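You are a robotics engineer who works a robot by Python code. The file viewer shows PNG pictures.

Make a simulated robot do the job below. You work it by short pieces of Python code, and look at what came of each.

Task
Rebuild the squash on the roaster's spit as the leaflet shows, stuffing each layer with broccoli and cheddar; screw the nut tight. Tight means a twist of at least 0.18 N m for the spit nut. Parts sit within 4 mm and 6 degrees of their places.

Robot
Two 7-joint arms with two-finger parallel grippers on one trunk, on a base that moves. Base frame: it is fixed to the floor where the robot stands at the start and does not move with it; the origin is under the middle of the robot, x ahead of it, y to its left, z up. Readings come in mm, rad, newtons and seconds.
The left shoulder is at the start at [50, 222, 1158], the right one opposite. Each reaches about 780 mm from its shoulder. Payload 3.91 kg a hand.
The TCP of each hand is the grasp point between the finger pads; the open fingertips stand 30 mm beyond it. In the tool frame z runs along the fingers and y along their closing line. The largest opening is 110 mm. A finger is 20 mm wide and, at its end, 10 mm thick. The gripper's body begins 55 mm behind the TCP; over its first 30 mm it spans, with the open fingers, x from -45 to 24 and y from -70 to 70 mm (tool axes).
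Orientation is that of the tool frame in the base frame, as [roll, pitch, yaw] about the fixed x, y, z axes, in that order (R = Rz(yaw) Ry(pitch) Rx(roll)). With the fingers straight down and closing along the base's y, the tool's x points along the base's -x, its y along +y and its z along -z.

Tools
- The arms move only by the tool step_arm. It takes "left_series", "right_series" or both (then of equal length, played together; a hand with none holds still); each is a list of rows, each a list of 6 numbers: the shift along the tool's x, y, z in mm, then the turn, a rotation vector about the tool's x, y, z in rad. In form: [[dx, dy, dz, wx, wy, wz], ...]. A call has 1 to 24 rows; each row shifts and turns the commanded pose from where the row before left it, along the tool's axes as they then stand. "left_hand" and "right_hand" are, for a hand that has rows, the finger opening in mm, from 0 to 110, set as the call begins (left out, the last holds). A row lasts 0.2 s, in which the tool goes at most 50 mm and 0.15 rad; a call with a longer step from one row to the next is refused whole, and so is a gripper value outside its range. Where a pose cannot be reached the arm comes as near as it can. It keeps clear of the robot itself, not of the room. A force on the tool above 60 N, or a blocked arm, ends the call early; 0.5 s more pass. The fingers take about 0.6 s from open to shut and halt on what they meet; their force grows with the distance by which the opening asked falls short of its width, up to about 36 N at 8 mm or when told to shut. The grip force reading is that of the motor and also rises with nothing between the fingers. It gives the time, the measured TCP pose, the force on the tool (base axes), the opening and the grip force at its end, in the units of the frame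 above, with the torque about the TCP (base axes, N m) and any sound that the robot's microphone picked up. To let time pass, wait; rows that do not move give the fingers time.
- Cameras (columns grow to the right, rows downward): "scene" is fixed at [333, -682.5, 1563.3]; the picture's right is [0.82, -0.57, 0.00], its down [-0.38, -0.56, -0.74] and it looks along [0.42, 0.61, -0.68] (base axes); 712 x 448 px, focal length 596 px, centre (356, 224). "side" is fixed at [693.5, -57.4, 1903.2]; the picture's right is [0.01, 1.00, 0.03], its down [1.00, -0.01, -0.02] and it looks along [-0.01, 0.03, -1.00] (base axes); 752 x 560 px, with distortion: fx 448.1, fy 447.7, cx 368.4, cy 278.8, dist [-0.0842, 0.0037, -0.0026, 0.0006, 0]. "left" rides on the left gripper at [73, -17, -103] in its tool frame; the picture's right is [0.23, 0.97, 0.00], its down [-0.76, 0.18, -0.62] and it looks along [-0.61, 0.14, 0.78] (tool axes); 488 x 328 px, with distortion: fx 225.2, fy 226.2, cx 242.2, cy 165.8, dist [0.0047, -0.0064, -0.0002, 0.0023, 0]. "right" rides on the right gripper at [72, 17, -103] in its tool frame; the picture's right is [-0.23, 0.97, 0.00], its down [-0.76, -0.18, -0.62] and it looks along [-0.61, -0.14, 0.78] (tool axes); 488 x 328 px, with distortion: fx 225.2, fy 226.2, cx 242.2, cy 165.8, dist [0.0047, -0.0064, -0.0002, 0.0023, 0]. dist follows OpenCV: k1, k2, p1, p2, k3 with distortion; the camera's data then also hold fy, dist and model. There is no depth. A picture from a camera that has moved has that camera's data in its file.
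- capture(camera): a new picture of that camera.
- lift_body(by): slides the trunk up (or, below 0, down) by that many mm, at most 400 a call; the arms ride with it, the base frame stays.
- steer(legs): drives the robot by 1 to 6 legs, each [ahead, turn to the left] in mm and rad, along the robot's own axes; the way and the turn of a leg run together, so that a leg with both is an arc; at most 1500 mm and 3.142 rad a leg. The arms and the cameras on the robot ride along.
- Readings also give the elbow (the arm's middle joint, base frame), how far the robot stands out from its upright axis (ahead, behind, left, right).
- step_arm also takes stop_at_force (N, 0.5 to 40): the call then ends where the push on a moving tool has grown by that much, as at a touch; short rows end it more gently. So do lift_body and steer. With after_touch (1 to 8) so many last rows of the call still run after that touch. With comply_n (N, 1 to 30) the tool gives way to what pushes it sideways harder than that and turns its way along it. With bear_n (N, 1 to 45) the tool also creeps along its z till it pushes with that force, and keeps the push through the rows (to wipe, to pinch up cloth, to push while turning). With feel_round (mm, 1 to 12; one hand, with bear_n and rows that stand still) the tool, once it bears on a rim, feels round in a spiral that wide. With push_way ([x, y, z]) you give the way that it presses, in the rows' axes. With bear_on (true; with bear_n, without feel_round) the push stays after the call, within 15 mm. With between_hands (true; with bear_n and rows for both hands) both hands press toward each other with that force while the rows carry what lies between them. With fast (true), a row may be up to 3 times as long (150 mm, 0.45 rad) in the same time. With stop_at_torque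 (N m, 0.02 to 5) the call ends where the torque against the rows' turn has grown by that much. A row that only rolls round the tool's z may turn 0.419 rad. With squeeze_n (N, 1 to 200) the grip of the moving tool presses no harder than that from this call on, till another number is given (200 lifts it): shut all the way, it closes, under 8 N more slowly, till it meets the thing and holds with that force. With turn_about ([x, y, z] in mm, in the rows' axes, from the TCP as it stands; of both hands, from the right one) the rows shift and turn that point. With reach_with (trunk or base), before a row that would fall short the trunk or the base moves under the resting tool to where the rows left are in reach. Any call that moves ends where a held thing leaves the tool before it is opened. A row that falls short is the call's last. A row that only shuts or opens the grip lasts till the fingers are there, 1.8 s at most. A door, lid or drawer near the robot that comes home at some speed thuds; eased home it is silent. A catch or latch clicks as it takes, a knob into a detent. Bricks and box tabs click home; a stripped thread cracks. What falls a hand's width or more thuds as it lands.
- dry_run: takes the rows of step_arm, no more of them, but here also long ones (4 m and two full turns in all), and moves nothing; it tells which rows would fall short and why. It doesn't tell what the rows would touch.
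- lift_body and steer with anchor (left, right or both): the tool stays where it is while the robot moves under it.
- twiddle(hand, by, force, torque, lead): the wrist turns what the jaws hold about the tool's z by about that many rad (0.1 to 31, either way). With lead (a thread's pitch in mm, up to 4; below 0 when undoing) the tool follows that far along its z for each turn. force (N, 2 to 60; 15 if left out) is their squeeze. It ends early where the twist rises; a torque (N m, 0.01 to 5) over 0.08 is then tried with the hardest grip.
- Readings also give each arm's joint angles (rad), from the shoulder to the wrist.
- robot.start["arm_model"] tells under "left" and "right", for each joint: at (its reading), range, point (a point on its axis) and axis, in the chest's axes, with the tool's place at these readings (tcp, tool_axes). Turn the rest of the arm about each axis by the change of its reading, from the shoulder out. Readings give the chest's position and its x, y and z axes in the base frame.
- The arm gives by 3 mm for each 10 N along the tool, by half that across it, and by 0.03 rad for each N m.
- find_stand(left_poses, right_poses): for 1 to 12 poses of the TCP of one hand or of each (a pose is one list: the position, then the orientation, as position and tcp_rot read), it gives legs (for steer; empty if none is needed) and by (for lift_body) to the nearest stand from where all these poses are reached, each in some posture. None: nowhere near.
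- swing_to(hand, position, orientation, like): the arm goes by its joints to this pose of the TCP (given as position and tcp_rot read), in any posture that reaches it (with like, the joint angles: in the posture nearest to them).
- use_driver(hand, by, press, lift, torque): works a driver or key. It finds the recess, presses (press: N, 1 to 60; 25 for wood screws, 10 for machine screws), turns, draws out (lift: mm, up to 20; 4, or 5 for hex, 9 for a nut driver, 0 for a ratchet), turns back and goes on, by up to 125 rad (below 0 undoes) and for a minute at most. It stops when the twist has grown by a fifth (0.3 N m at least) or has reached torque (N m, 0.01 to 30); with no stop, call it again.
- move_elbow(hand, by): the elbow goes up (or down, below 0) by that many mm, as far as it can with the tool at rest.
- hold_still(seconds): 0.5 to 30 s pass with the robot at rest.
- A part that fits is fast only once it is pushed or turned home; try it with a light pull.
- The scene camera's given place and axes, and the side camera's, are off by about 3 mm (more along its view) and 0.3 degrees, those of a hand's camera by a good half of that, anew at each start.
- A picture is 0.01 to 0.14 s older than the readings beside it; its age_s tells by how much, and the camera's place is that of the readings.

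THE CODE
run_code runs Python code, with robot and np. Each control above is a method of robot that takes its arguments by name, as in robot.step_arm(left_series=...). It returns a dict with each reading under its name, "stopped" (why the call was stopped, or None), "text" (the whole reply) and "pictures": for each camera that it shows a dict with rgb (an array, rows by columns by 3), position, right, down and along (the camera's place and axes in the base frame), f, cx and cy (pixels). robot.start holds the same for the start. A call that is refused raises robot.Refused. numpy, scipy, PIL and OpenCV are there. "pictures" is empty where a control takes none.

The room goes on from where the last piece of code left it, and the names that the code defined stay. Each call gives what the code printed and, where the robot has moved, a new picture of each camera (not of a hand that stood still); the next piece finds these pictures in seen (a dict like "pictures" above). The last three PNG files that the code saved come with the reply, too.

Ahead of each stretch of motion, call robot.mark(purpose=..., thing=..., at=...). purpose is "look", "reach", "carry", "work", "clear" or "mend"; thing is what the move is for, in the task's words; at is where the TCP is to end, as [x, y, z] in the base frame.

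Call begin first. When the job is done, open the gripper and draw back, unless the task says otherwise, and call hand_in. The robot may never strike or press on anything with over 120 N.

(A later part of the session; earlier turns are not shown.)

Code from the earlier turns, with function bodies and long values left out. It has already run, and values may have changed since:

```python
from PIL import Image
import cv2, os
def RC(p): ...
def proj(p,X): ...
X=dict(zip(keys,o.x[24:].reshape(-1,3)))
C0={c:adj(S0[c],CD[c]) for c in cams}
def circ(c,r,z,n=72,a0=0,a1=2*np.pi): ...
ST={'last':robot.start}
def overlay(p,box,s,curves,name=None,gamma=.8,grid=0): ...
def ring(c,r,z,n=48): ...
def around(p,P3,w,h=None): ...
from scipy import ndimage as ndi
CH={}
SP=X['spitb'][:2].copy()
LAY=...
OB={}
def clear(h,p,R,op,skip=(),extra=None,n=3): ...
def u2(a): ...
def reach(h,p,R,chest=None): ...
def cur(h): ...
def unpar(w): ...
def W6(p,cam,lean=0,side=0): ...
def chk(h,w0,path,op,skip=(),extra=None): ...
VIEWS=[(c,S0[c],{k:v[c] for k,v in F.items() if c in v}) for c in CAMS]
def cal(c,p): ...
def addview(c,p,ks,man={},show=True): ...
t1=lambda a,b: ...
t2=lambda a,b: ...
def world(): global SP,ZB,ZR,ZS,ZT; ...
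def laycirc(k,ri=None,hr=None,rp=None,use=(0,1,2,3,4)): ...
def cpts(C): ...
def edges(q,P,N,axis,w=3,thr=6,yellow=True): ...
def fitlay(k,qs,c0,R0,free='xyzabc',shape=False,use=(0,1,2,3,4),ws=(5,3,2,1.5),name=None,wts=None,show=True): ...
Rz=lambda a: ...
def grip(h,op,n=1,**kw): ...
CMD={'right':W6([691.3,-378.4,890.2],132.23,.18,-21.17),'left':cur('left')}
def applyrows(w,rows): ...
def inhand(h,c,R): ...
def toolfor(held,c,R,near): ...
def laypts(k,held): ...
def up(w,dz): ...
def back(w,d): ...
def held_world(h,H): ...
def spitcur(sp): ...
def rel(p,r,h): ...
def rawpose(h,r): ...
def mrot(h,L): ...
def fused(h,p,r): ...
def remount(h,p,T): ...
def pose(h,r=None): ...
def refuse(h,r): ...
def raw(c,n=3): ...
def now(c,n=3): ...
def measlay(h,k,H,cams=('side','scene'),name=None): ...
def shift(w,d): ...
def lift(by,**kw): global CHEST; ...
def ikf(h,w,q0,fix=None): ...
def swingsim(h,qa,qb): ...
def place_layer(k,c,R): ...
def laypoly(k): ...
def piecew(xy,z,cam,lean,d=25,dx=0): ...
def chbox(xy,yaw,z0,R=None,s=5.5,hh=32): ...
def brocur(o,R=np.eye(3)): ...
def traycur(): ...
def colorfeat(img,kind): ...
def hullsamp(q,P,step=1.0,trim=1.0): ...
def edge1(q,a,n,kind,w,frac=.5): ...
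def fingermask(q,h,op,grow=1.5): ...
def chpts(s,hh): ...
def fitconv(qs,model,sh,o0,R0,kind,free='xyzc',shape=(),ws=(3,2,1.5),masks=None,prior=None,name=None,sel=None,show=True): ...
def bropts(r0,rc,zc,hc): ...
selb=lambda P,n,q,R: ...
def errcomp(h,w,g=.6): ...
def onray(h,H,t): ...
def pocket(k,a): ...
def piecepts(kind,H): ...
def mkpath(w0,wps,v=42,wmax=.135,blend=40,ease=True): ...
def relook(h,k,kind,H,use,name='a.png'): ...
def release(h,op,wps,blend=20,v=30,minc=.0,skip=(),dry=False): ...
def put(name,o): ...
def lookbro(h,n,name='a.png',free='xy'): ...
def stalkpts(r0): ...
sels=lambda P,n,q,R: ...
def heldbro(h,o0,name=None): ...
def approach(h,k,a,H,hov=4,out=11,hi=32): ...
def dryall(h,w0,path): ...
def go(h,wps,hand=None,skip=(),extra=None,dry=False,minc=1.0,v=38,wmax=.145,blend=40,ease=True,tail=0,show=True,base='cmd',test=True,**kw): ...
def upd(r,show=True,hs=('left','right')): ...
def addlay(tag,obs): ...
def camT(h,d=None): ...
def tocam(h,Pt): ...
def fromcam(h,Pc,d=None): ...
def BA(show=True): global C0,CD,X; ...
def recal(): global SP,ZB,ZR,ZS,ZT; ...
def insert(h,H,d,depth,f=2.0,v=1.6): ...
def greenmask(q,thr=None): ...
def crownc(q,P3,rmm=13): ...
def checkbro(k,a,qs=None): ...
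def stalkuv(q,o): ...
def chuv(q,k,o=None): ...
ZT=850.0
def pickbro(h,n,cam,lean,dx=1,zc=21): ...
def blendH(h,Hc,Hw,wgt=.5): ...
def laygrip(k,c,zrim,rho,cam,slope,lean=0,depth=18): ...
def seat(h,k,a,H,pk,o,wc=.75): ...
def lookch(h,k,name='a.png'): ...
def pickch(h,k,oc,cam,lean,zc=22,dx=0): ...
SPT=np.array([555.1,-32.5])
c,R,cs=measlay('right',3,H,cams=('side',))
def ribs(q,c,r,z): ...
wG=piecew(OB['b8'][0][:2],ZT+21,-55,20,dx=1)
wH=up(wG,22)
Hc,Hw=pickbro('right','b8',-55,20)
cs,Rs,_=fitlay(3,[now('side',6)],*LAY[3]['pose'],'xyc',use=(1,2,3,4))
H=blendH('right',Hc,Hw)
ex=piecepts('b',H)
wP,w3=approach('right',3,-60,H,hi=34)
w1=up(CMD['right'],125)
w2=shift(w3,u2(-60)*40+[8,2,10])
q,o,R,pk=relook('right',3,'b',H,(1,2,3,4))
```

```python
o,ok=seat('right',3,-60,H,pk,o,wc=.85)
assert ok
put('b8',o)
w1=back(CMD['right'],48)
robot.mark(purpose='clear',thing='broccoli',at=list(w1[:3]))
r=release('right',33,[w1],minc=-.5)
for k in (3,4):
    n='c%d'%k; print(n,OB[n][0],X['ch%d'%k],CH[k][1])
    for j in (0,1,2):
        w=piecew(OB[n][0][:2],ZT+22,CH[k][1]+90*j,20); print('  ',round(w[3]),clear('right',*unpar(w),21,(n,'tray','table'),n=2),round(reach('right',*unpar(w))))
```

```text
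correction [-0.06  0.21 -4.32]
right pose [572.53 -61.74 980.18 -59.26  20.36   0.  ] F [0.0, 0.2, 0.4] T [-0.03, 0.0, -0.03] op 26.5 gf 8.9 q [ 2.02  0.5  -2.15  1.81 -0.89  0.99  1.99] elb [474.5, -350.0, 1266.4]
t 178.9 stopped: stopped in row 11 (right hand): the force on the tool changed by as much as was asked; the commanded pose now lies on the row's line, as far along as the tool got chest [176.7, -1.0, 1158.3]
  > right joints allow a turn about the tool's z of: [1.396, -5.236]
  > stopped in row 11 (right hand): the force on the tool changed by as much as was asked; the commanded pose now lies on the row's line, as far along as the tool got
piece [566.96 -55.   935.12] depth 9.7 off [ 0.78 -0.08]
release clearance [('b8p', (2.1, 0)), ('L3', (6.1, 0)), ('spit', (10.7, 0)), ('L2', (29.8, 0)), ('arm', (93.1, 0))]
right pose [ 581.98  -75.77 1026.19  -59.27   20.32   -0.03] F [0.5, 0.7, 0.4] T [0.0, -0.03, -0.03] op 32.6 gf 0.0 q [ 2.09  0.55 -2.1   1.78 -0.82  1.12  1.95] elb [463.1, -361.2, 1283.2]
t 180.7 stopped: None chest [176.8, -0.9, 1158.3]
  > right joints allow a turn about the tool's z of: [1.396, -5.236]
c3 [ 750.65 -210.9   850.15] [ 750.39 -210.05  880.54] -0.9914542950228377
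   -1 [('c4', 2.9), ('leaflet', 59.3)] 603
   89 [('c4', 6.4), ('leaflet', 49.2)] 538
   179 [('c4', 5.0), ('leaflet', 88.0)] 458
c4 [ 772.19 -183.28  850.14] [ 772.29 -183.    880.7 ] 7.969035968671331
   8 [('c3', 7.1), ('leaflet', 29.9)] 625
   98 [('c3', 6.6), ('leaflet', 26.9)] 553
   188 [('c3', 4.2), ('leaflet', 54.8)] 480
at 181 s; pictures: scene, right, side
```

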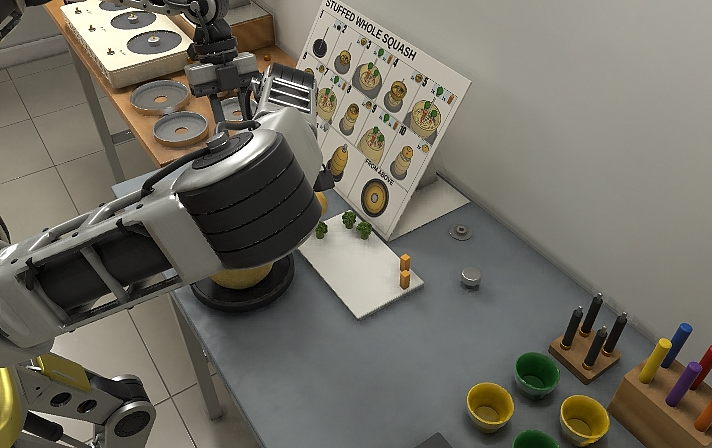

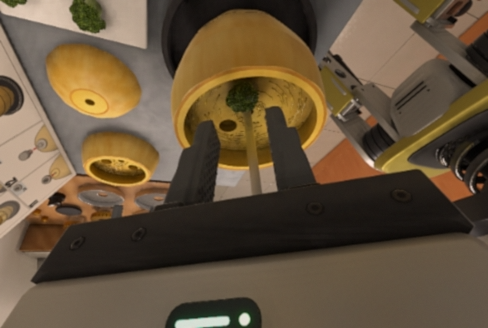

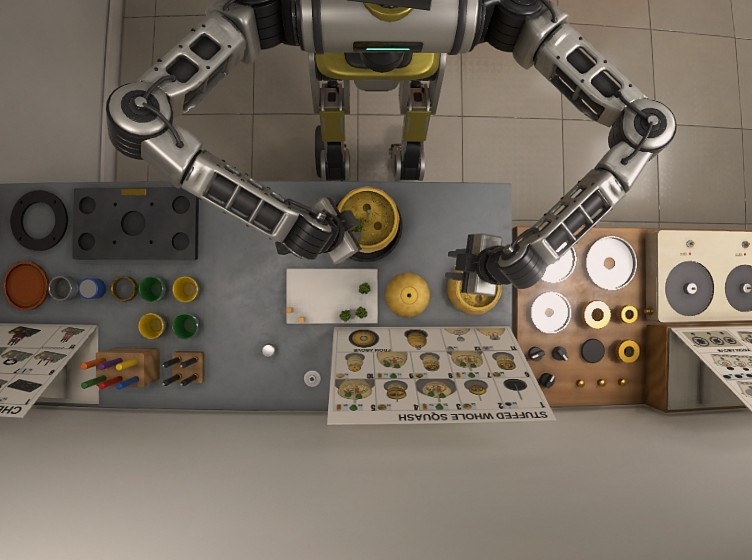

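```python
wG=piecew(OB['c4'][0][:2],ZT+22,98,20); wH=up(wG,24); w3=up(wG,66); w3[0]-=8; w3[3]-=6; w2=W6([660,-165,1020],5,20)
robot.mark(purpose='reach',thing='cheddar',at=list(wG[:3]))
r=go('right',[w2,w3,wH],hand=20,blend=[50,25],minc=6)
oc,yaw=lookch('right',4)
```

```text
23 rows; clearance [('c4', (9.0, 22)), ('c3', (15.7, 22)), ('L3', (22.2, 1)), ('spit', (34.0, 0)), ('b8p', (37.4, 0))]
right pose [ 770.45 -176.15  919.16   97.88   20.27   -0.27] F [0.1, 0.3, -0.3] T [-0.01, -0.05, 0.05] op 20.5 gf 0.1 q [ 1.66  0.17 -2.06  0.86 -1.5   1.44 -1.03] elb [522.3, -256.6, 1174.8]
t 185.7 stopped: None chest [176.7, -1.0, 1158.3]
  > right joints allow a turn about the tool's z of: [4.014, -1.92]
   to goal [-0.55 -1.34 -0.37 -0.12  0.27 -0.27]  to cmd [-0.55 -1.34 -0.37 -0.12  0.27 -0.27]
c o [ 771.76 -184.86  850.14] tilt [0. 0.] yaw 7.4 shape [ 5.55 30.4 ] n [99] mad 0.08
  vs model [-0.44 -1.58  0.  ] 7.969035968671331
at 186 s; pictures: scene, right, side, a.png
```

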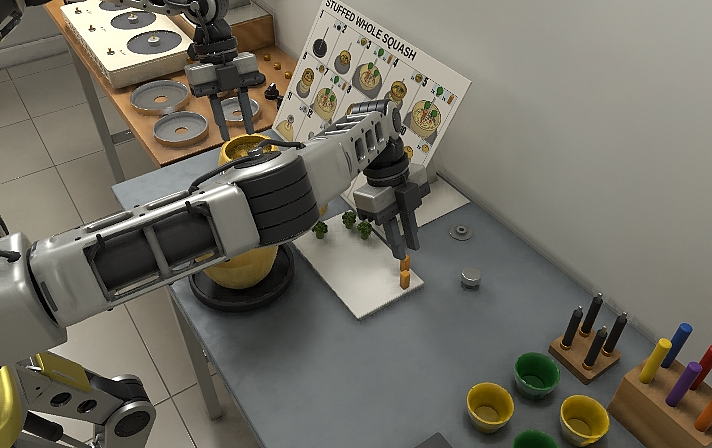

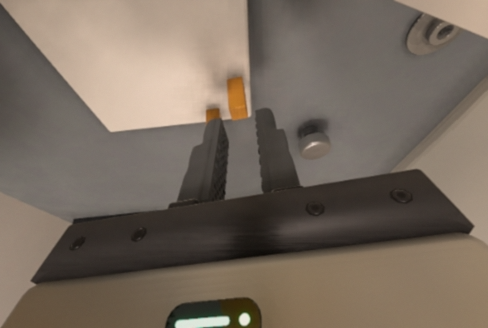

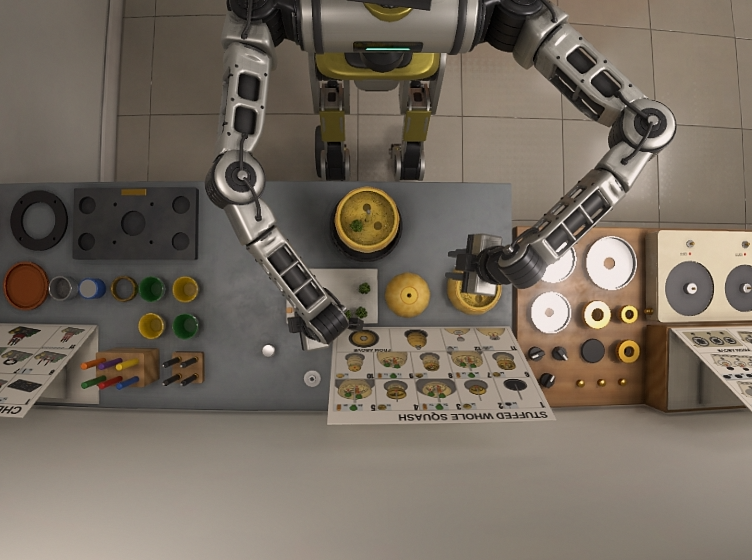

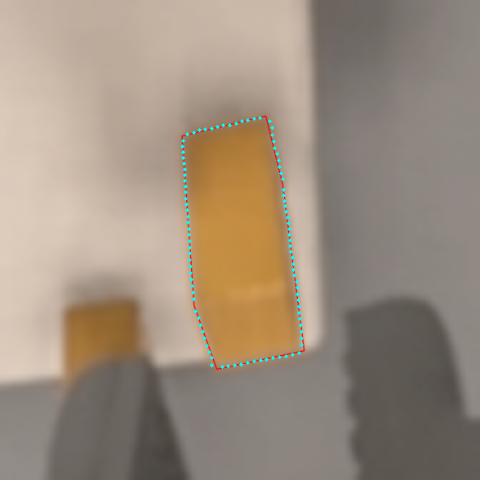

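```python
NV=[raw('right',4)]
Hc,Hw=pickch('right',4,oc,97.6,20)
NV.append(raw('right',4))
H=blendH('right',Hc,Hw); ex=piecepts('c',H); print(H[0])
wP,w3=approach('right',3,180,H,hi=34)
w1=up(CMD['right'],75); w1[0]-=8; w1[3]+=6
wa=W6([640,-200,1030],150,20); wb=W6([505,-150,1032],176,20)
wps=[w1,wa,wb,w3,wP]; bl=[40,60,45,15]
p_=mkpath(CMD['right'],wps,38,.145,bl); cl=[clear('right',*unpar(w),11,n=1,skip=('tray','table'),extra=ex)[0] for w in p_]; print(cl)
assert min(c_[1] for c_ in cl[2:-5])>15
robot.mark(purpose='carry',thing='cheddar',at=list(wP[:3]-[0,0,14]))
r=go('right',wps,extra=ex,blend=bl,skip=('tray',),minc=3)
q,o,R,pk=relook('right',3,'c',H,(1,2,3,4),name='b.png'); print(pocket(3,180))
```

```text
4 rows; clearance [('c3', (6.7, 1)), ('tray', (14.1, 3)), ('table', (23.5, 3)), ('leaflet', (26.8, 3)), ('arm', (120.1, 3))]
right pose [ 771.63 -174.43  895.7    97.28   20.26   -0.23] F [-0.5, -0.2, 0.5] T [0.05, 0.02, -0.02] op 20.5 gf 0.1 q [ 1.61  0.15 -2.07  0.82 -1.51  1.41 -1.03] elb [526.6, -247.9, 1160.2]
t 186.8 stopped: None chest [176.8, -0.9, 1158.3]
  > right joints allow a turn about the tool's z of: [4.014, -1.92]
   to goal [ 0.45  0.36 -0.04 -0.32  0.26 -0.23]  to cmd [ 0.45  0.36 -0.04 -0.32  0.26 -0.23]
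right pose [ 771.47 -174.33  895.7    97.28   20.25   -0.23] F [-0.4, -0.2, -0.7] T [0.0, -0.03, 0.0] op 11.1 gf 12.9 q [ 1.61  0.15 -2.07  0.82 -1.51  1.42 -1.03] elb [526.6, -247.9, 1160.2]
t 187.8 stopped: None chest [176.8, -1.0, 1158.3]
  > right joints allow a turn about the tool's z of: [4.014, -1.92]
c o [ 773.17 -182.89  850.14] tilt [0. 0.] yaw 97.3 shape [ 5.55 30.4 ] n [44] mad 0.06
in hand by camera [ 7.6   0.42 45.75] by world [ 7.35 -0.6  45.84]
[ 7.53  0.4  45.93]
[('c3', 9.0), ('c3', 19.5), ('leaflet', 80.7), ('leaflet', 111.5), ('leaflet', 133.7), ('leaflet', 156.8), ('leaflet', 178.2), ('leaflet', 200.9), ('leaflet', 225.9), ('leaflet', 252.1), ('leaflet', 278.6), ('L3', 42.1), ('L3', 16.4), ('L3', 13.9), ('L3', 17.2), ('L3', 18.5), ('L3', 10.3), ('L3', 4.0)]
18 rows; clearance [('L3', (4.0, 17)), ('c3', (9.0, 0)), ('spit', (12.1, 17)), ('b8p', (19.6, 17)), ('table', (22.2, 0))]
right pose [519.01 -33.3  994.87 180.47  20.26  -0.44] F [0.7, 1.0, 0.0] T [-0.01, 0.0, -0.01] op 11.0 gf 13.0 q [ 2.05  0.33 -1.93  2.23 -1.68  1.24 -1.24] elb [487.2, -300.7, 1282.0]
t 191.8 stopped: None chest [177.7, 1.0, 1159.6]
  > right joints allow a turn about the tool's z of: [4.363, -1.745]
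   to goal [-0.1   0.21 -0.62 -0.16  0.01 -0.22]  to cmd [-0.1   0.21 -0.62 -0.16  0.01 -0.22]
L3 c [554.38 -31.54 944.38] tilt(deg x,y) [0. 0.] yaw 60.7 shape [57.55 24.92  8.8 ] n [99] mad 0.11
piece [527.84 -32.47 949.18] tilt [-0.   -0.22] pocket [527.89 -31.89 944.38] pocket-piece [ 0.04  0.58 -4.8 ]
(array([527.93, -32.83, 945.8 ]), np.float64(180.6308134104574))
at 192 s; pictures: scene, right, side, a.png, b.png
```

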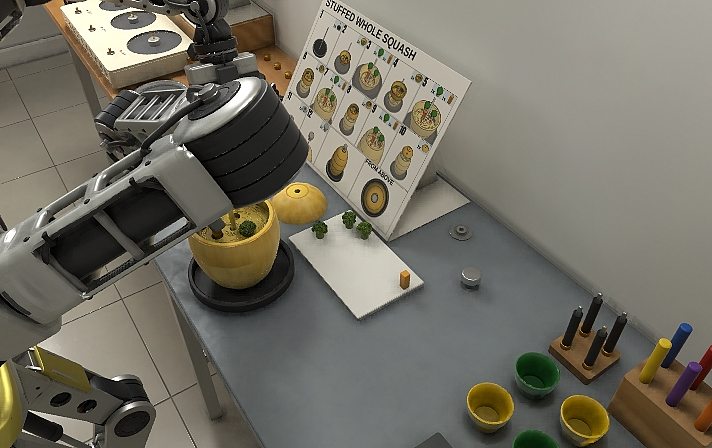

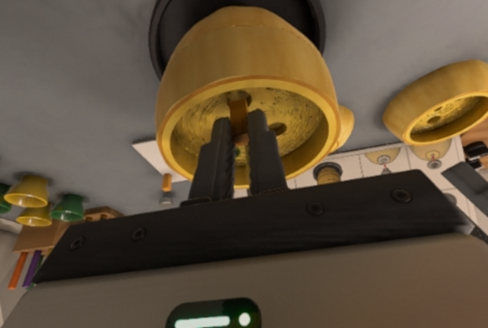

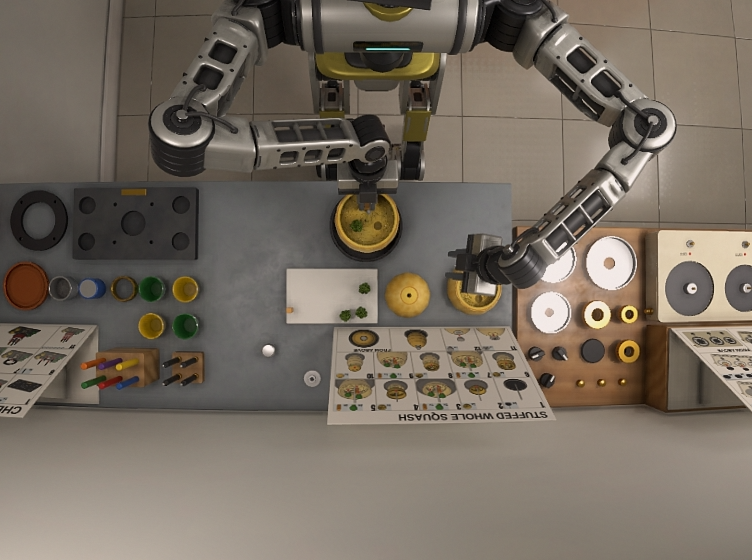

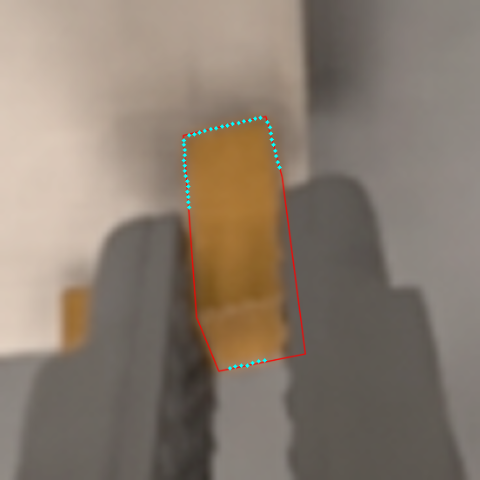

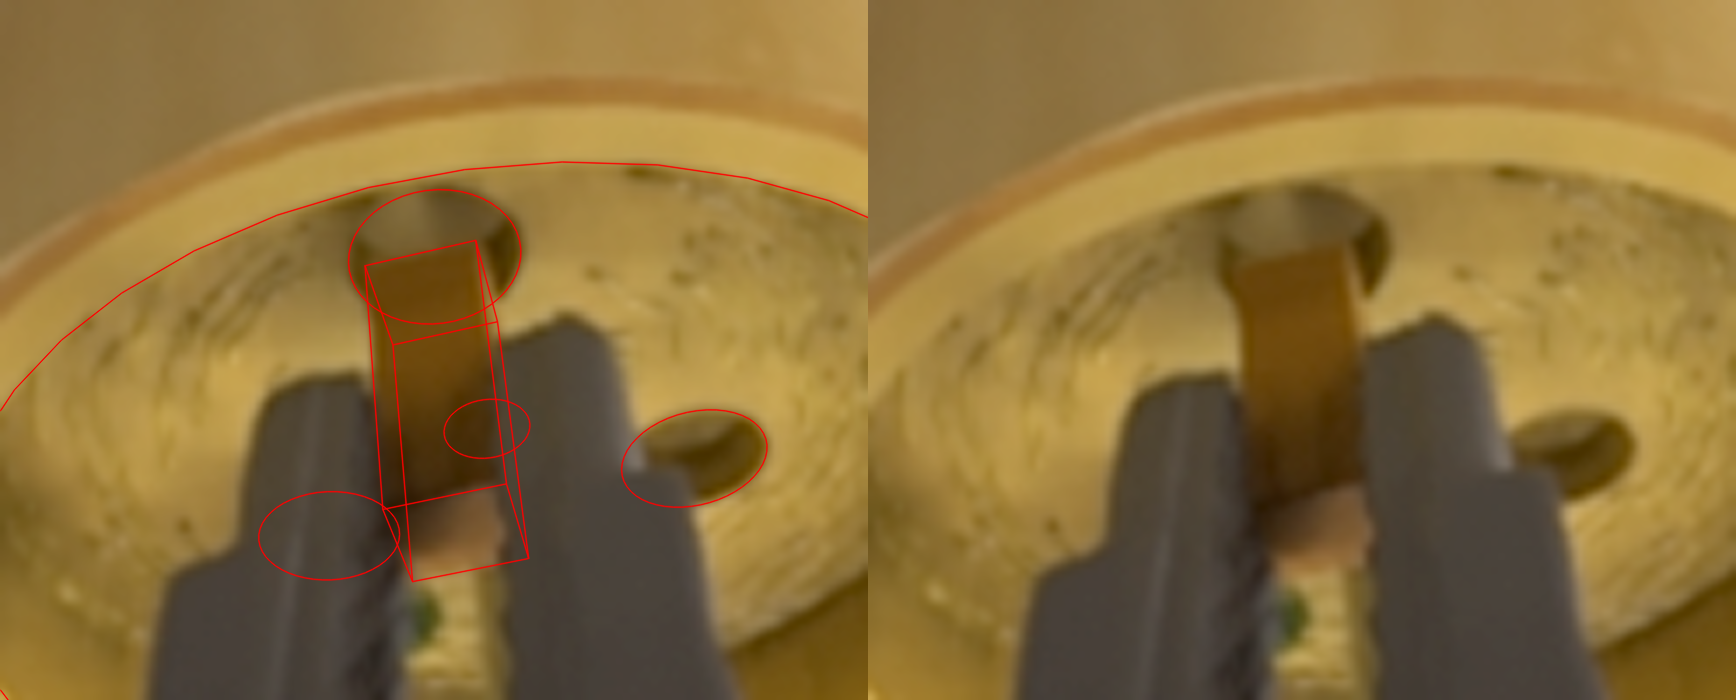

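```python
o,ok=seat('right',3,180,H,pk+[.3,0,0],o,wc=.85)
assert ok
put('c4',o)
w1=back(CMD['right'],50); wa=W6([500,-150,1040],180,18); w2=W6([705,-275,985],179,5)
robot.mark(purpose='clear',thing='cheddar',at=list(w2[:3]))
print(dryall('right',CMD['right'],mkpath(CMD['right'],[w1,wa,w2])))
r=release('right',21,[w1,wa,w2],blend=[14,55],minc=-.5,v=36)
qs=now('side',6); qc=now('scene',6); checkbro(3,-60,qs)
Image.fromarray(np.hstack([cv2.resize(overlay(q_,around(q_,np.r_[SP,960],w_),s_,chbox(o[:2],0,o[2],None,5.55,30.4)),(700,700)) for q_,w_,s_ in[(qs,36,10),(qc,55,7)]])).save('a.png')
refuse('left',ST['last']); print(cur('left'),CMD['left'])
```

```text
correction [ 0.31  0.44 -4.8 ]
right pose [520.25 -32.34 980.93 180.46  20.33  -0.47] F [-0.7, -0.1, -0.3] T [-0.05, 0.01, 0.0] op 11.0 gf 13.2 q [ 2.01  0.32 -1.95  2.23 -1.73  1.23 -1.22] elb [490.6, -295.6, 1276.9]
t 194.6 stopped: stopped in row 11 (right hand): the force on the tool changed by as much as was asked; the commanded pose now lies on the row's line, as far along as the tool got chest [177.7, 0.9, 1159.6]
  > right joints allow a turn about the tool's z of: [4.363, -1.745]
  > stopped in row 11 (right hand): the force on the tool changed by as much as was asked; the commanded pose now lies on the row's line, as far along as the tool got
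piece [529.14 -31.49 935.25] depth 9.1 off [0.95 0.39]
every row is in reach
release clearance [('c4p', (4.1, 0)), ('L3', (10.9, 0)), ('spit', (13.8, 0)), ('b8p', (19.6, 0)), ('arm', (90.9, 0))]
right pose [ 704.55 -276.84  986.58  179.18    5.21    0.19] F [0.2, 0.1, -0.1] T [0.02, 0.02, 0.0] op 20.8 gf 0.0 q [ 1.89  0.78 -2.01  1.45 -1.38  1.32 -2.52] elb [444.9, -418.4, 1220.0]
t 198.2 stopped: None chest [176.4, 0.9, 1160.0]
  > right joints allow a turn about the tool's z of: [5.585, -0.349]
crown [571.09 -59.94 955.8 ] r 15.5 off pocket [ 3.16 -4.61] radial 5.574875573106309
[ 655.91  149.94 1002.96   81.91   20.01    0.06] [ 655.  150. 1005.   82.   20.    0.]
at 198 s; pictures: scene, right, side, a.png
```

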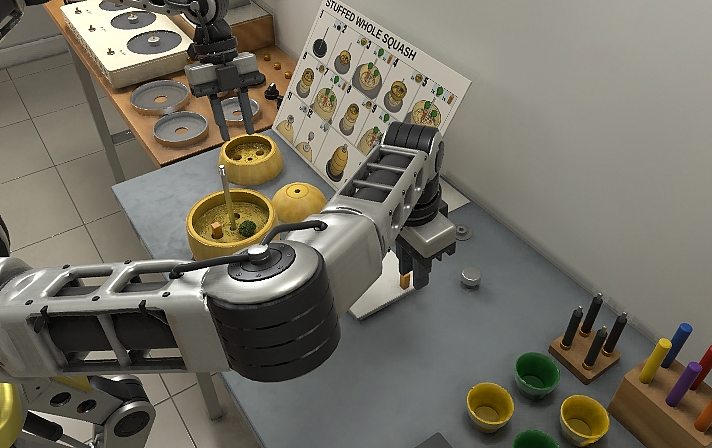

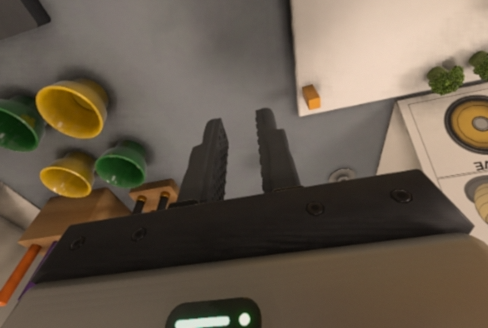

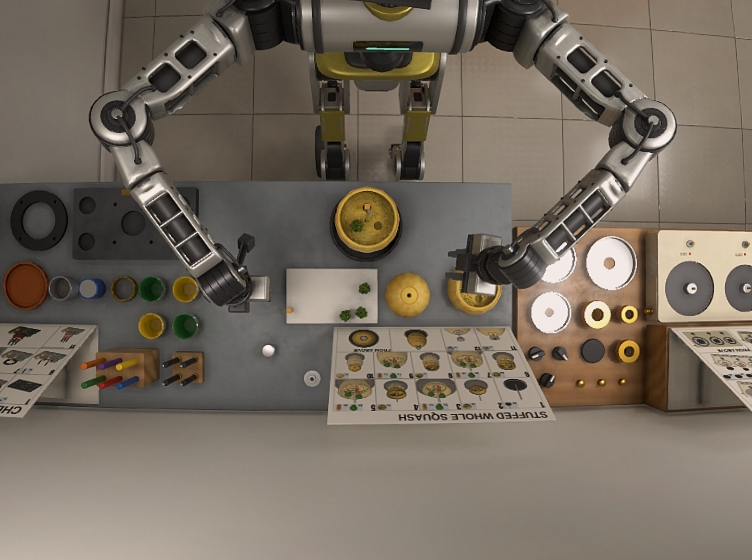

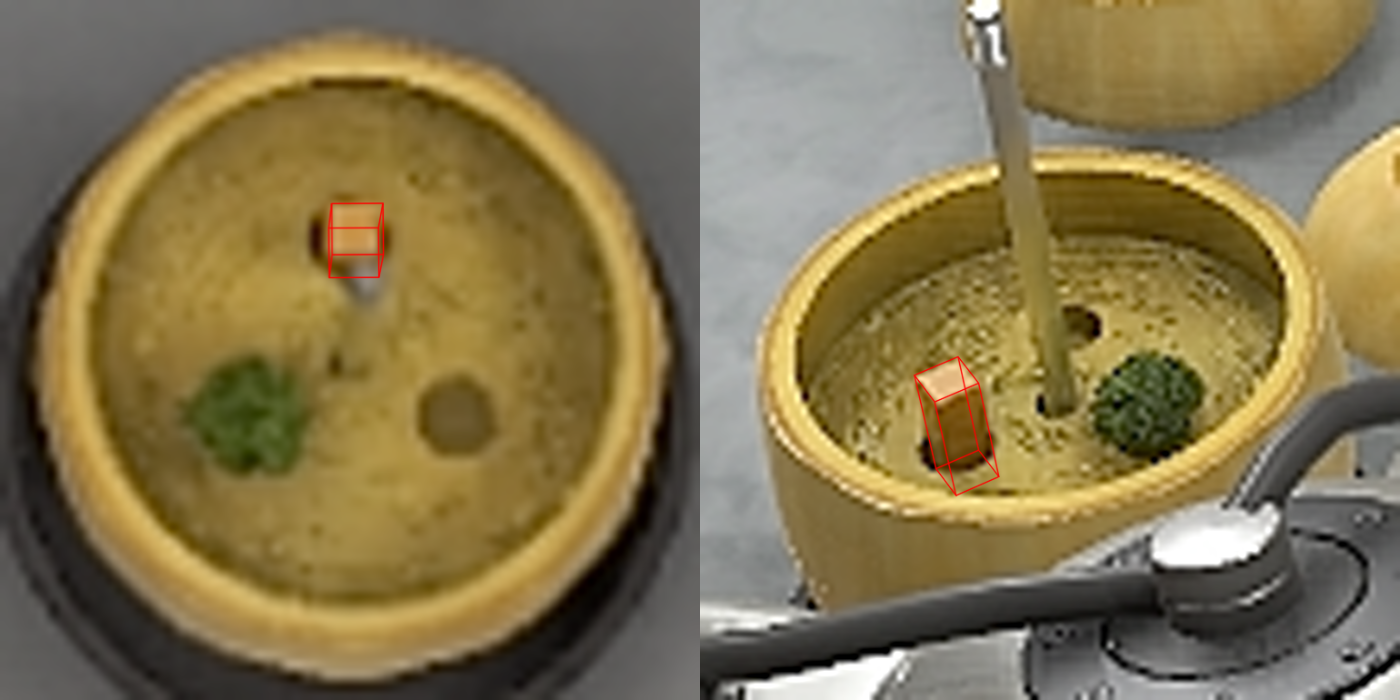

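```python
def crownc(q,P3,rmm=13):
    uv=proj(q,P3)[0]; rp=rmm*q['f']/((np.array(P3)-q['position'])@RC(q))[2]; w=int(rp*1.6+3); x0,y0=int(round(uv[0]))-w,int(round(uv[1]))-w; S=6
    I=cv2.resize(q['rgb'][y0:y0+2*w+1,x0:x0+2*w+1].astype(np.float32),None,fx=S,fy=S,interpolation=cv2.INTER_LINEAR)
    yy,xx=np.mgrid[:I.shape[0],:I.shape[1]]; U=(xx+.5)/S-.5+x0; V=(yy+.5)/S-.5+y0; rr=np.hypot(U-uv[0],V-uv[1])
    g=I[...,0]/(I[...,1]+1); fg=np.median(g[rr<rp*.6]); bg=np.median(g[(rr>rp*1.25)&(rr<rp*1.6)])
    lab,n=ndi.label(ndi.binary_opening(g<(fg+bg)/2,iterations=4)); m=ndi.binary_fill_holes(lab==np.bincount(lab[(rr<rp*.5)&(lab>0)]).argmax())
    return np.array([U[m].mean(),V[m].mean()]),np.sqrt(m.sum()/np.pi)/S/rp*rmm
checkbro(3,-60,qs)
wG=piecew(OB['b2'][0][:2],ZT+21,93,20,dx=1); wH=up(wG,22); w3=up(wG,62); w3[1]+=10; w3[0]-=8
print(clear('left',*unpar(wG),35,('b2','tray','table')),reach('left',*unpar(wG)))
go('left',[w3,wG],hand=35,blend=25,dry=True,skip=('b2',))
robot.mark(purpose='reach',thing='broccoli',at=list(wG[:3]))
r=go('left',[w3,wH],hand=35,blend=25,minc=6)
Hc,Hw=pickbro('left','b2',93,20)
```

```text
crown [568.72 -54.82 955.8 ] r 11.9 off pocket [0.79 0.51] radial -0.04261620413938869
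[('b1', 13.9), ('leaflet', 14.8), ('b3', 15.1)] 567.6956029780015
11 rows; clearance [('tray', (13.2, 10)), ('b1', (13.8, 9)), ('leaflet', (14.8, 10)), ('b3', (15.1, 10)), ('table', (80.5, 6))]
every row is in reach
10 rows; clearance [('b2', (12.5, 9)), ('b1', (19.2, 9)), ('b3', (24.2, 9)), ('leaflet', (25.8, 9)), ('tray', (70.5, 6))]
left pose [758.53 -37.26 915.39  93.06  20.08   0.28] F [-0.6, -0.6, 0.7] T [0.04, 0.01, 0.02] op 34.5 gf 0.0 q [ 1.55 -0.04 -1.88  0.66 -1.05  1.15  2.22] elb [522.8, 189.8, 1147.0]
t 200.7 stopped: None chest [176.3, 0.9, 1160.1]
  > left joints allow a turn about the tool's z of: [5.236, -0.873]
   to goal [ 0.69  0.08 -1.48  0.06  0.08  0.28]  to cmd [ 0.69  0.08 -1.48  0.06  0.08  0.28]
b o [759.33 -46.61 850.04] tilt [0. 0.] yaw 0.0 shape [ 7.  13.3 20.   9. ] n [35] mad 0.42
  vs model [ 1.09 -1.67  0.  ]
4 rows; clearance [('tray', (14.1, 3)), ('b3', (14.2, 3)), ('b1', (14.7, 3)), ('leaflet', (15.3, 3)), ('arm', (109.0, 3))]
left pose [758.52 -37.55 895.57  93.04  20.07   0.26] F [-0.6, 0.1, 0.9] T [-0.01, 0.02, 0.04] op 34.5 gf 0.2 q [ 1.51 -0.06 -1.89  0.62 -1.05  1.13  2.19] elb [524.8, 184.5, 1134.8]
t 201.8 stopped: None chest [176.4, 0.9, 1160.0]
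  > left joints allow a turn about the tool's z of: [5.236, -0.873]
   to goal [ 0.55  0.67 -0.18  0.04  0.07  0.26]  to cmd [ 0.55  0.67 -0.18  0.04  0.07  0.26]
b o [758.43 -46.7  850.04] tilt [0. 0.] yaw 0.0 shape [7.] n [21] mad 0.14
left pose [758.28 -37.72 895.13  93.02  20.     0.21] F [0.6, 1.0, -0.3] T [0.04, 0.01, 0.01] op 26.3 gf 8.7 q [ 1.51 -0.06 -1.89  0.62 -1.05  1.13  2.19] elb [524.8, 184.5, 1134.8]
t 202.8 stopped: None chest [176.4, 0.8, 1160.0]
  > left joints allow a turn about the tool's z of: [5.236, -0.873]
b o [759.64 -46.7  850.04] tilt [0. 0.] yaw 0.0 shape [ 7.  13.3 20.   9. ] n [21] mad 0.24
b o [759.57 -46.57 850.04] tilt [0. 0.] yaw 0.0 shape [7.] n [21] mad 0.19
in hand by camera [ 7.05  0.98 45.41] by world [ 8.64 -0.26 44.83]
at 203 s; pictures: scene, left, side, a.png
```

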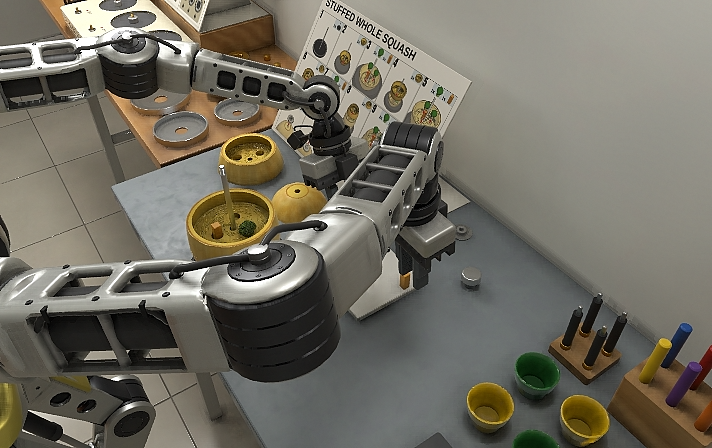

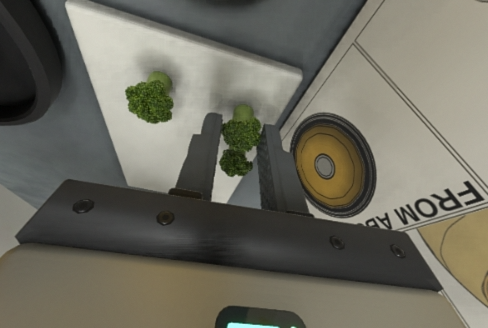

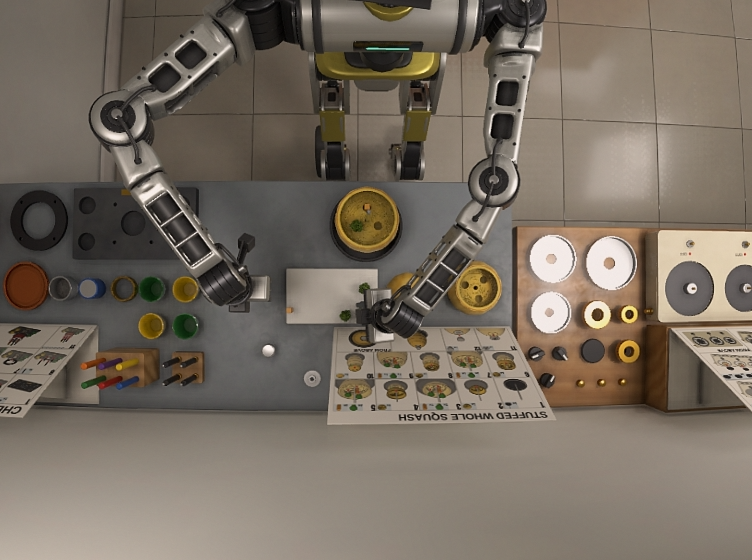

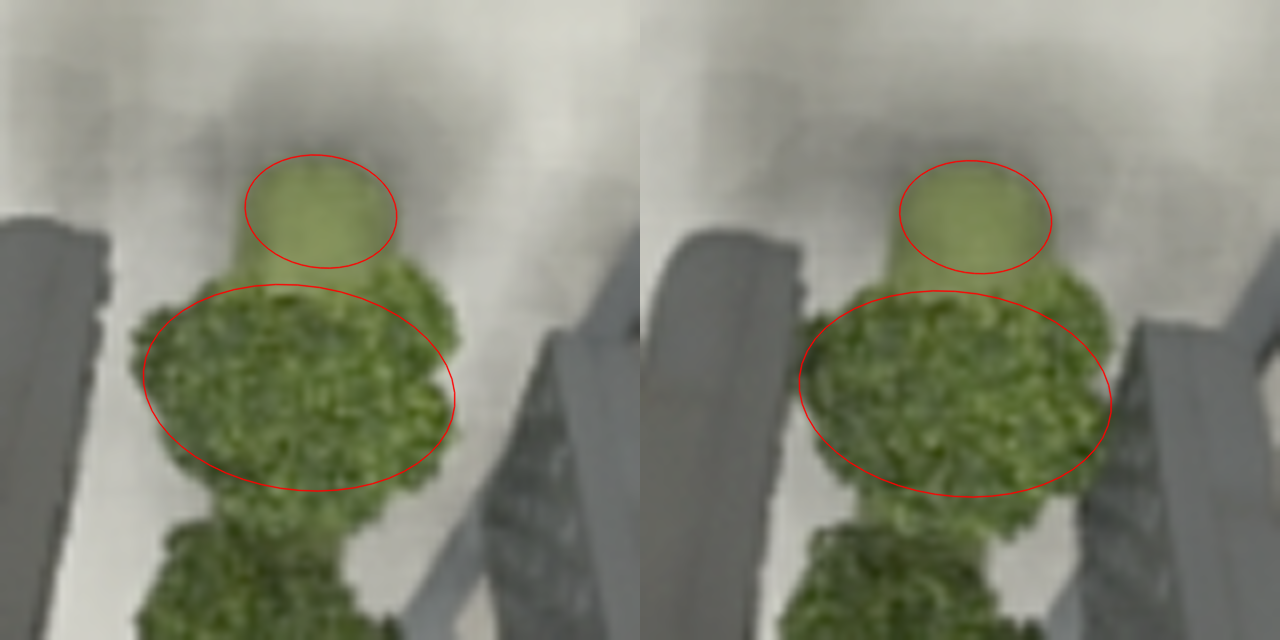

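```python
H=blendH('left',Hc,Hw); ex=piecepts('b',H)
wP,w3=approach('left',3,60,H,hi=34)
w1=up(CMD['left'],125); w1[:2]+=[-22,14]; w1[3]-=6; w2=shift(w3,u2(60)*40+[20,-8,10]); w2[3]+=6
robot.mark(purpose='carry',thing='broccoli',at=list(wP[:3]-[0,0,14]))
r=go('left',[w1,w2,w3,wP],extra=ex,blend=[60,30,15],skip=('tray',),v=36,minc=3)
q,o,R,pk=relook('left',3,'b',H,(1,2,3,4)); print(pocket(3,60))
```

```text
13 rows; clearance [('L3', (4.0, 12)), ('spit', (7.9, 12)), ('b3', (12.3, 0)), ('b1', (17.4, 0)), ('b8p', (18.4, 12))]
left pose [570.91  -3.07 993.04  60.72  20.06   0.48] F [0.6, -0.2, -0.1] T [0.01, 0.01, 0.0] op 26.1 gf 9.3 q [ 1.82  0.39 -1.84  1.72 -1.08  1.14  2.24] elb [502.7, 318.6, 1223.9]
t 205.9 stopped: None chest [176.4, 0.8, 1159.9]
  > left joints allow a turn about the tool's z of: [5.236, -1.396]
   to goal [ 0.15 -1.   -0.98  0.09  0.06  0.27]  to cmd [ 0.15 -1.   -0.98  0.09  0.06  0.27]
L3 c [554.68 -33.38 946.41] tilt(deg x,y) [0. 0.] yaw 60.3 shape [57.55 24.92  8.8 ] n [85] mad 0.16
piece [567.38 -10.38 948.83] tilt [ 0.27 -0.08] pocket [567.8  -10.36 946.41] pocket-piece [ 0.43  0.02 -2.41]
(array([567.43,  -9.44, 945.8 ]), np.float64(60.63081341045738))
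at 206 s; pictures: scene, left, side, a.png
```

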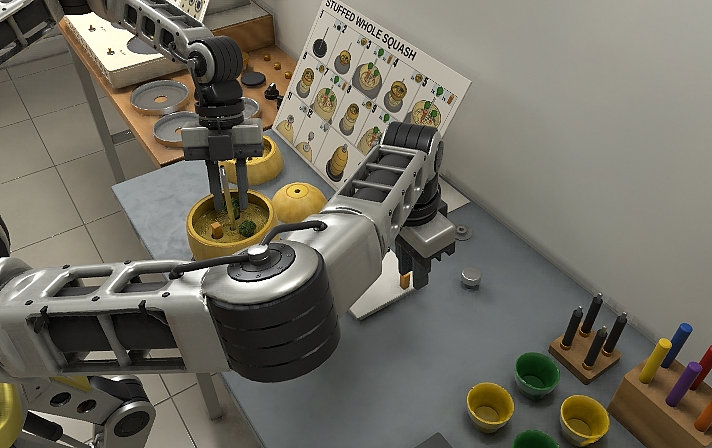

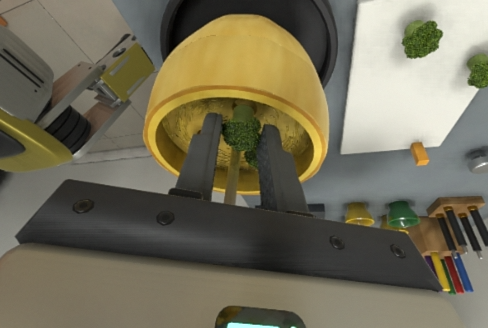

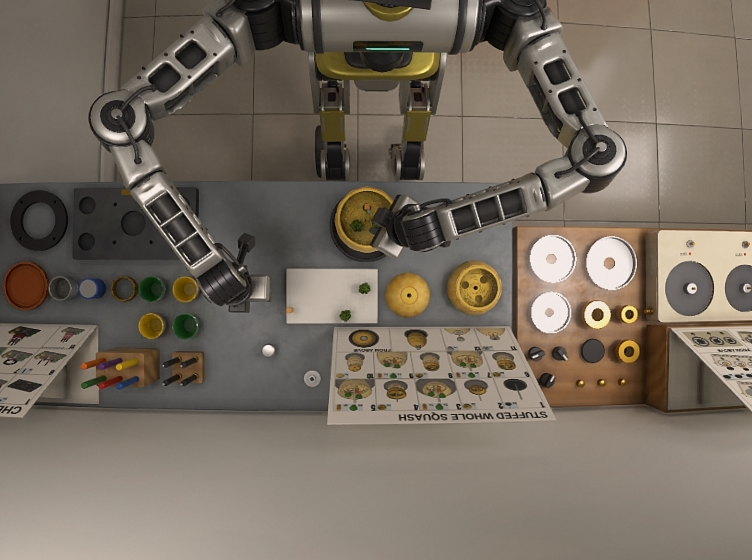

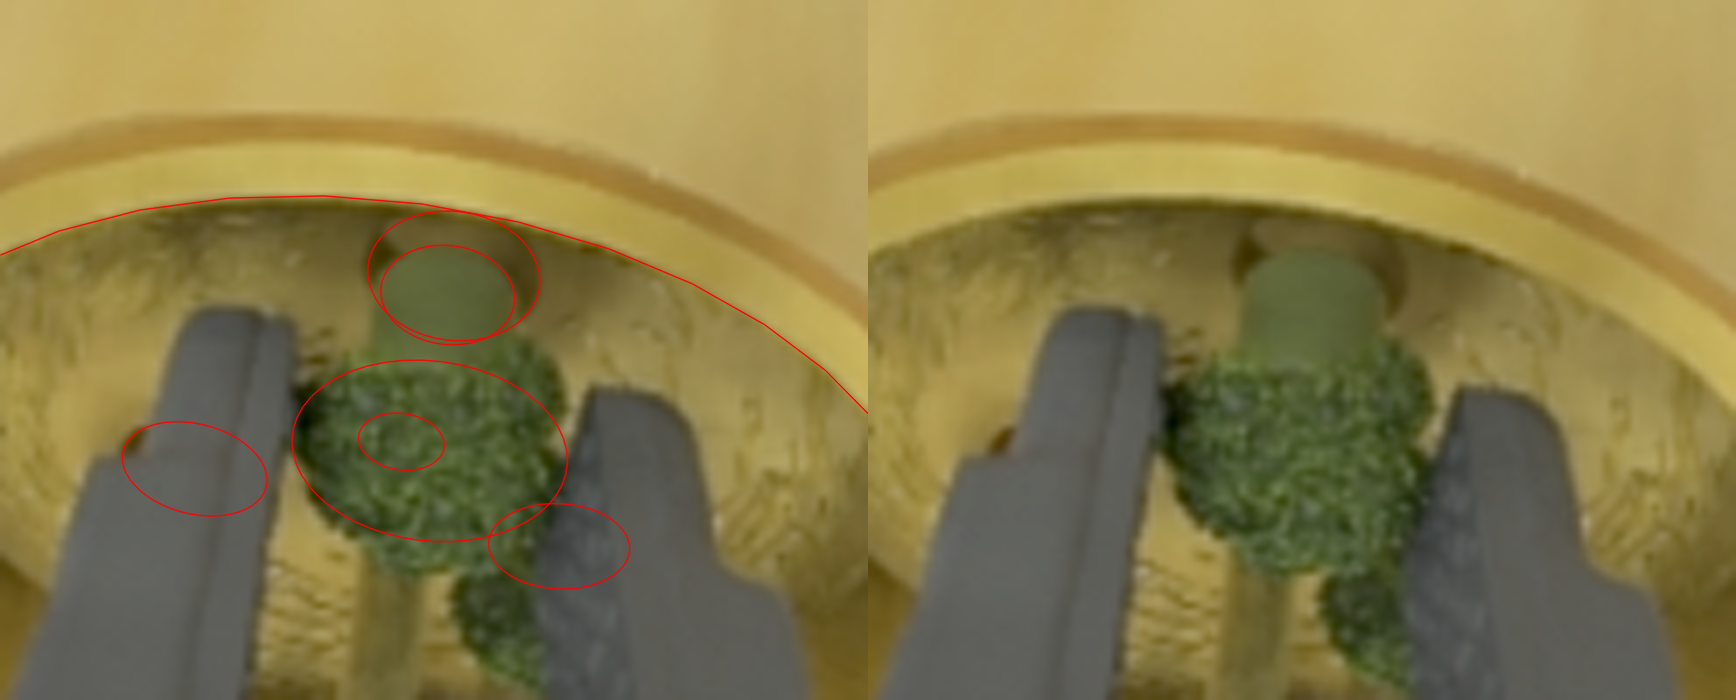

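```python
o,ok=seat('left',3,60,H,pk,o,wc=.85)
assert ok
put('b2',o)
w1=back(CMD['left'],48)
robot.mark(purpose='clear',thing='broccoli',at=list(w1[:3]))
r=release('left',33,[w1],minc=-.5)
LAY[4]['fl']=15.; OB['L4']=(np.r_[X['L4c'][:2],X['L4c'][2]-15],laypoly(4)); print(X['L4c'])
for sl in (-18,-21):
  for lean in (0,15,20,25,30):
    wG=laygrip(4,X['L4c'],X['L4c'][2]+25,164.4,74.4,sl,lean,depth=15); wF=laygrip(4,SPT,1010.8,90,0,sl,lean,depth=15)
    print(sl,lean,clear('left',*unpar(wG),22),clear('left',*unpar(wF),20,n=2),round(reach('left',*unpar(wG))))
# inner wall of the fourth layer, seen from the side by the right hand's camera
q=cal('right',VIEWS[0][1]) if False else C0['scene']; c=X['L4c']
overlay(C0['scene'],around(C0['scene'],c,42,32),12,[ring(c,54,c[2]),ring(c,45.3,c[2]+25),ring(c,53.5,c[2]+25),ring(c,65.5,c[2]-15),ring(c,60,c[2]+7)],'a.png')
```

```text
correction [ 0.37  0.16 -2.41]
left pose [571.03  -3.23 979.64  60.69  20.05   0.4 ] F [0.6, 0.2, 1.0] T [0.01, -0.01, -0.01] op 26.1 gf 9.0 q [ 1.8   0.39 -1.86  1.71 -1.1   1.12  2.24] elb [503.7, 316.7, 1217.2]
t 209.0 stopped: stopped in row 11 (left hand): the force on the tool changed by as much as was asked; the commanded pose now lies on the row's line, as far along as the tool got chest [176.3, 0.8, 1159.9]
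  > left joints allow a turn about the tool's z of: [5.236, -1.396]
  > stopped in row 11 (left hand): the force on the tool changed by as much as was asked; the commanded pose now lies on the row's line, as far along as the tool got
piece [567.55 -10.56 935.43] depth 11.0 off [-0.26 -0.2 ]
release clearance [('b2p', (2.2, 0)), ('L3', (6.1, 0)), ('spit', (9.7, 0)), ('b8p', (17.1, 0)), ('c4p', (39.4, 2))]
left pose [ 579.88   11.86 1025.73   60.75   20.04    0.41] F [-0.1, 0.4, 0.0] T [0.04, -0.01, 0.03] op 33.2 gf 0.1 q [ 1.87  0.43 -1.8   1.69 -1.03  1.23  2.21] elb [495.2, 329.1, 1237.3]
t 210.6 stopped: None chest [176.4, 0.9, 1159.9]
  > left joints allow a turn about the tool's z of: [5.236, -1.396]
[703.27 225.31 855.58]
-18 0 [('L4', 3.9), ('table', 18.9), ('leaflet', 95.1)] [('spit', 1.6), ('L3', 25.2)] 496
-18 15 [('L4', 1.4), ('table', 16.4), ('leaflet', 88.8)] [('spit', 2.4), ('L3', 22.9)] 512
-18 20 [('L4', 0.6), ('table', 15.6), ('leaflet', 86.6)] [('spit', 6.4), ('L3', 22.2)] 519
-18 25 [('L4', -0.1), ('table', 14.8), ('leaflet', 84.4)] [('spit', 10.3), ('L3', 21.5)] 525
-18 30 [('L4', -0.9), ('table', 14.1), ('leaflet', 82.2)] [('spit', 14.6), ('L3', 20.8)] 531
-21 0 [('L4', 3.0), ('table', 18.0), ('leaflet', 91.0)] [('spit', -1.1), ('L3', 24.4)] 506
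-21 15 [('L4', 0.6), ('table', 15.5), ('leaflet', 85.2)] [('spit', 0.4), ('L3', 22.1)] 522
-21 20 [('L4', -0.2), ('table', 14.8), ('leaflet', 83.2)] [('spit', 5.1), ('L3', 21.3)] 528
-21 25 [('L4', -1.0), ('table', 14.0), ('leaflet', 81.2)] [('spit', 9.3), ('L3', 20.6)] 533
-21 30 [('L4', -1.7), ('table', 13.3), ('leaflet', 79.2)] [('spit', 13.8), ('L3', 19.9)] 539
at 211 s; pictures: scene, left, side, a.png
```

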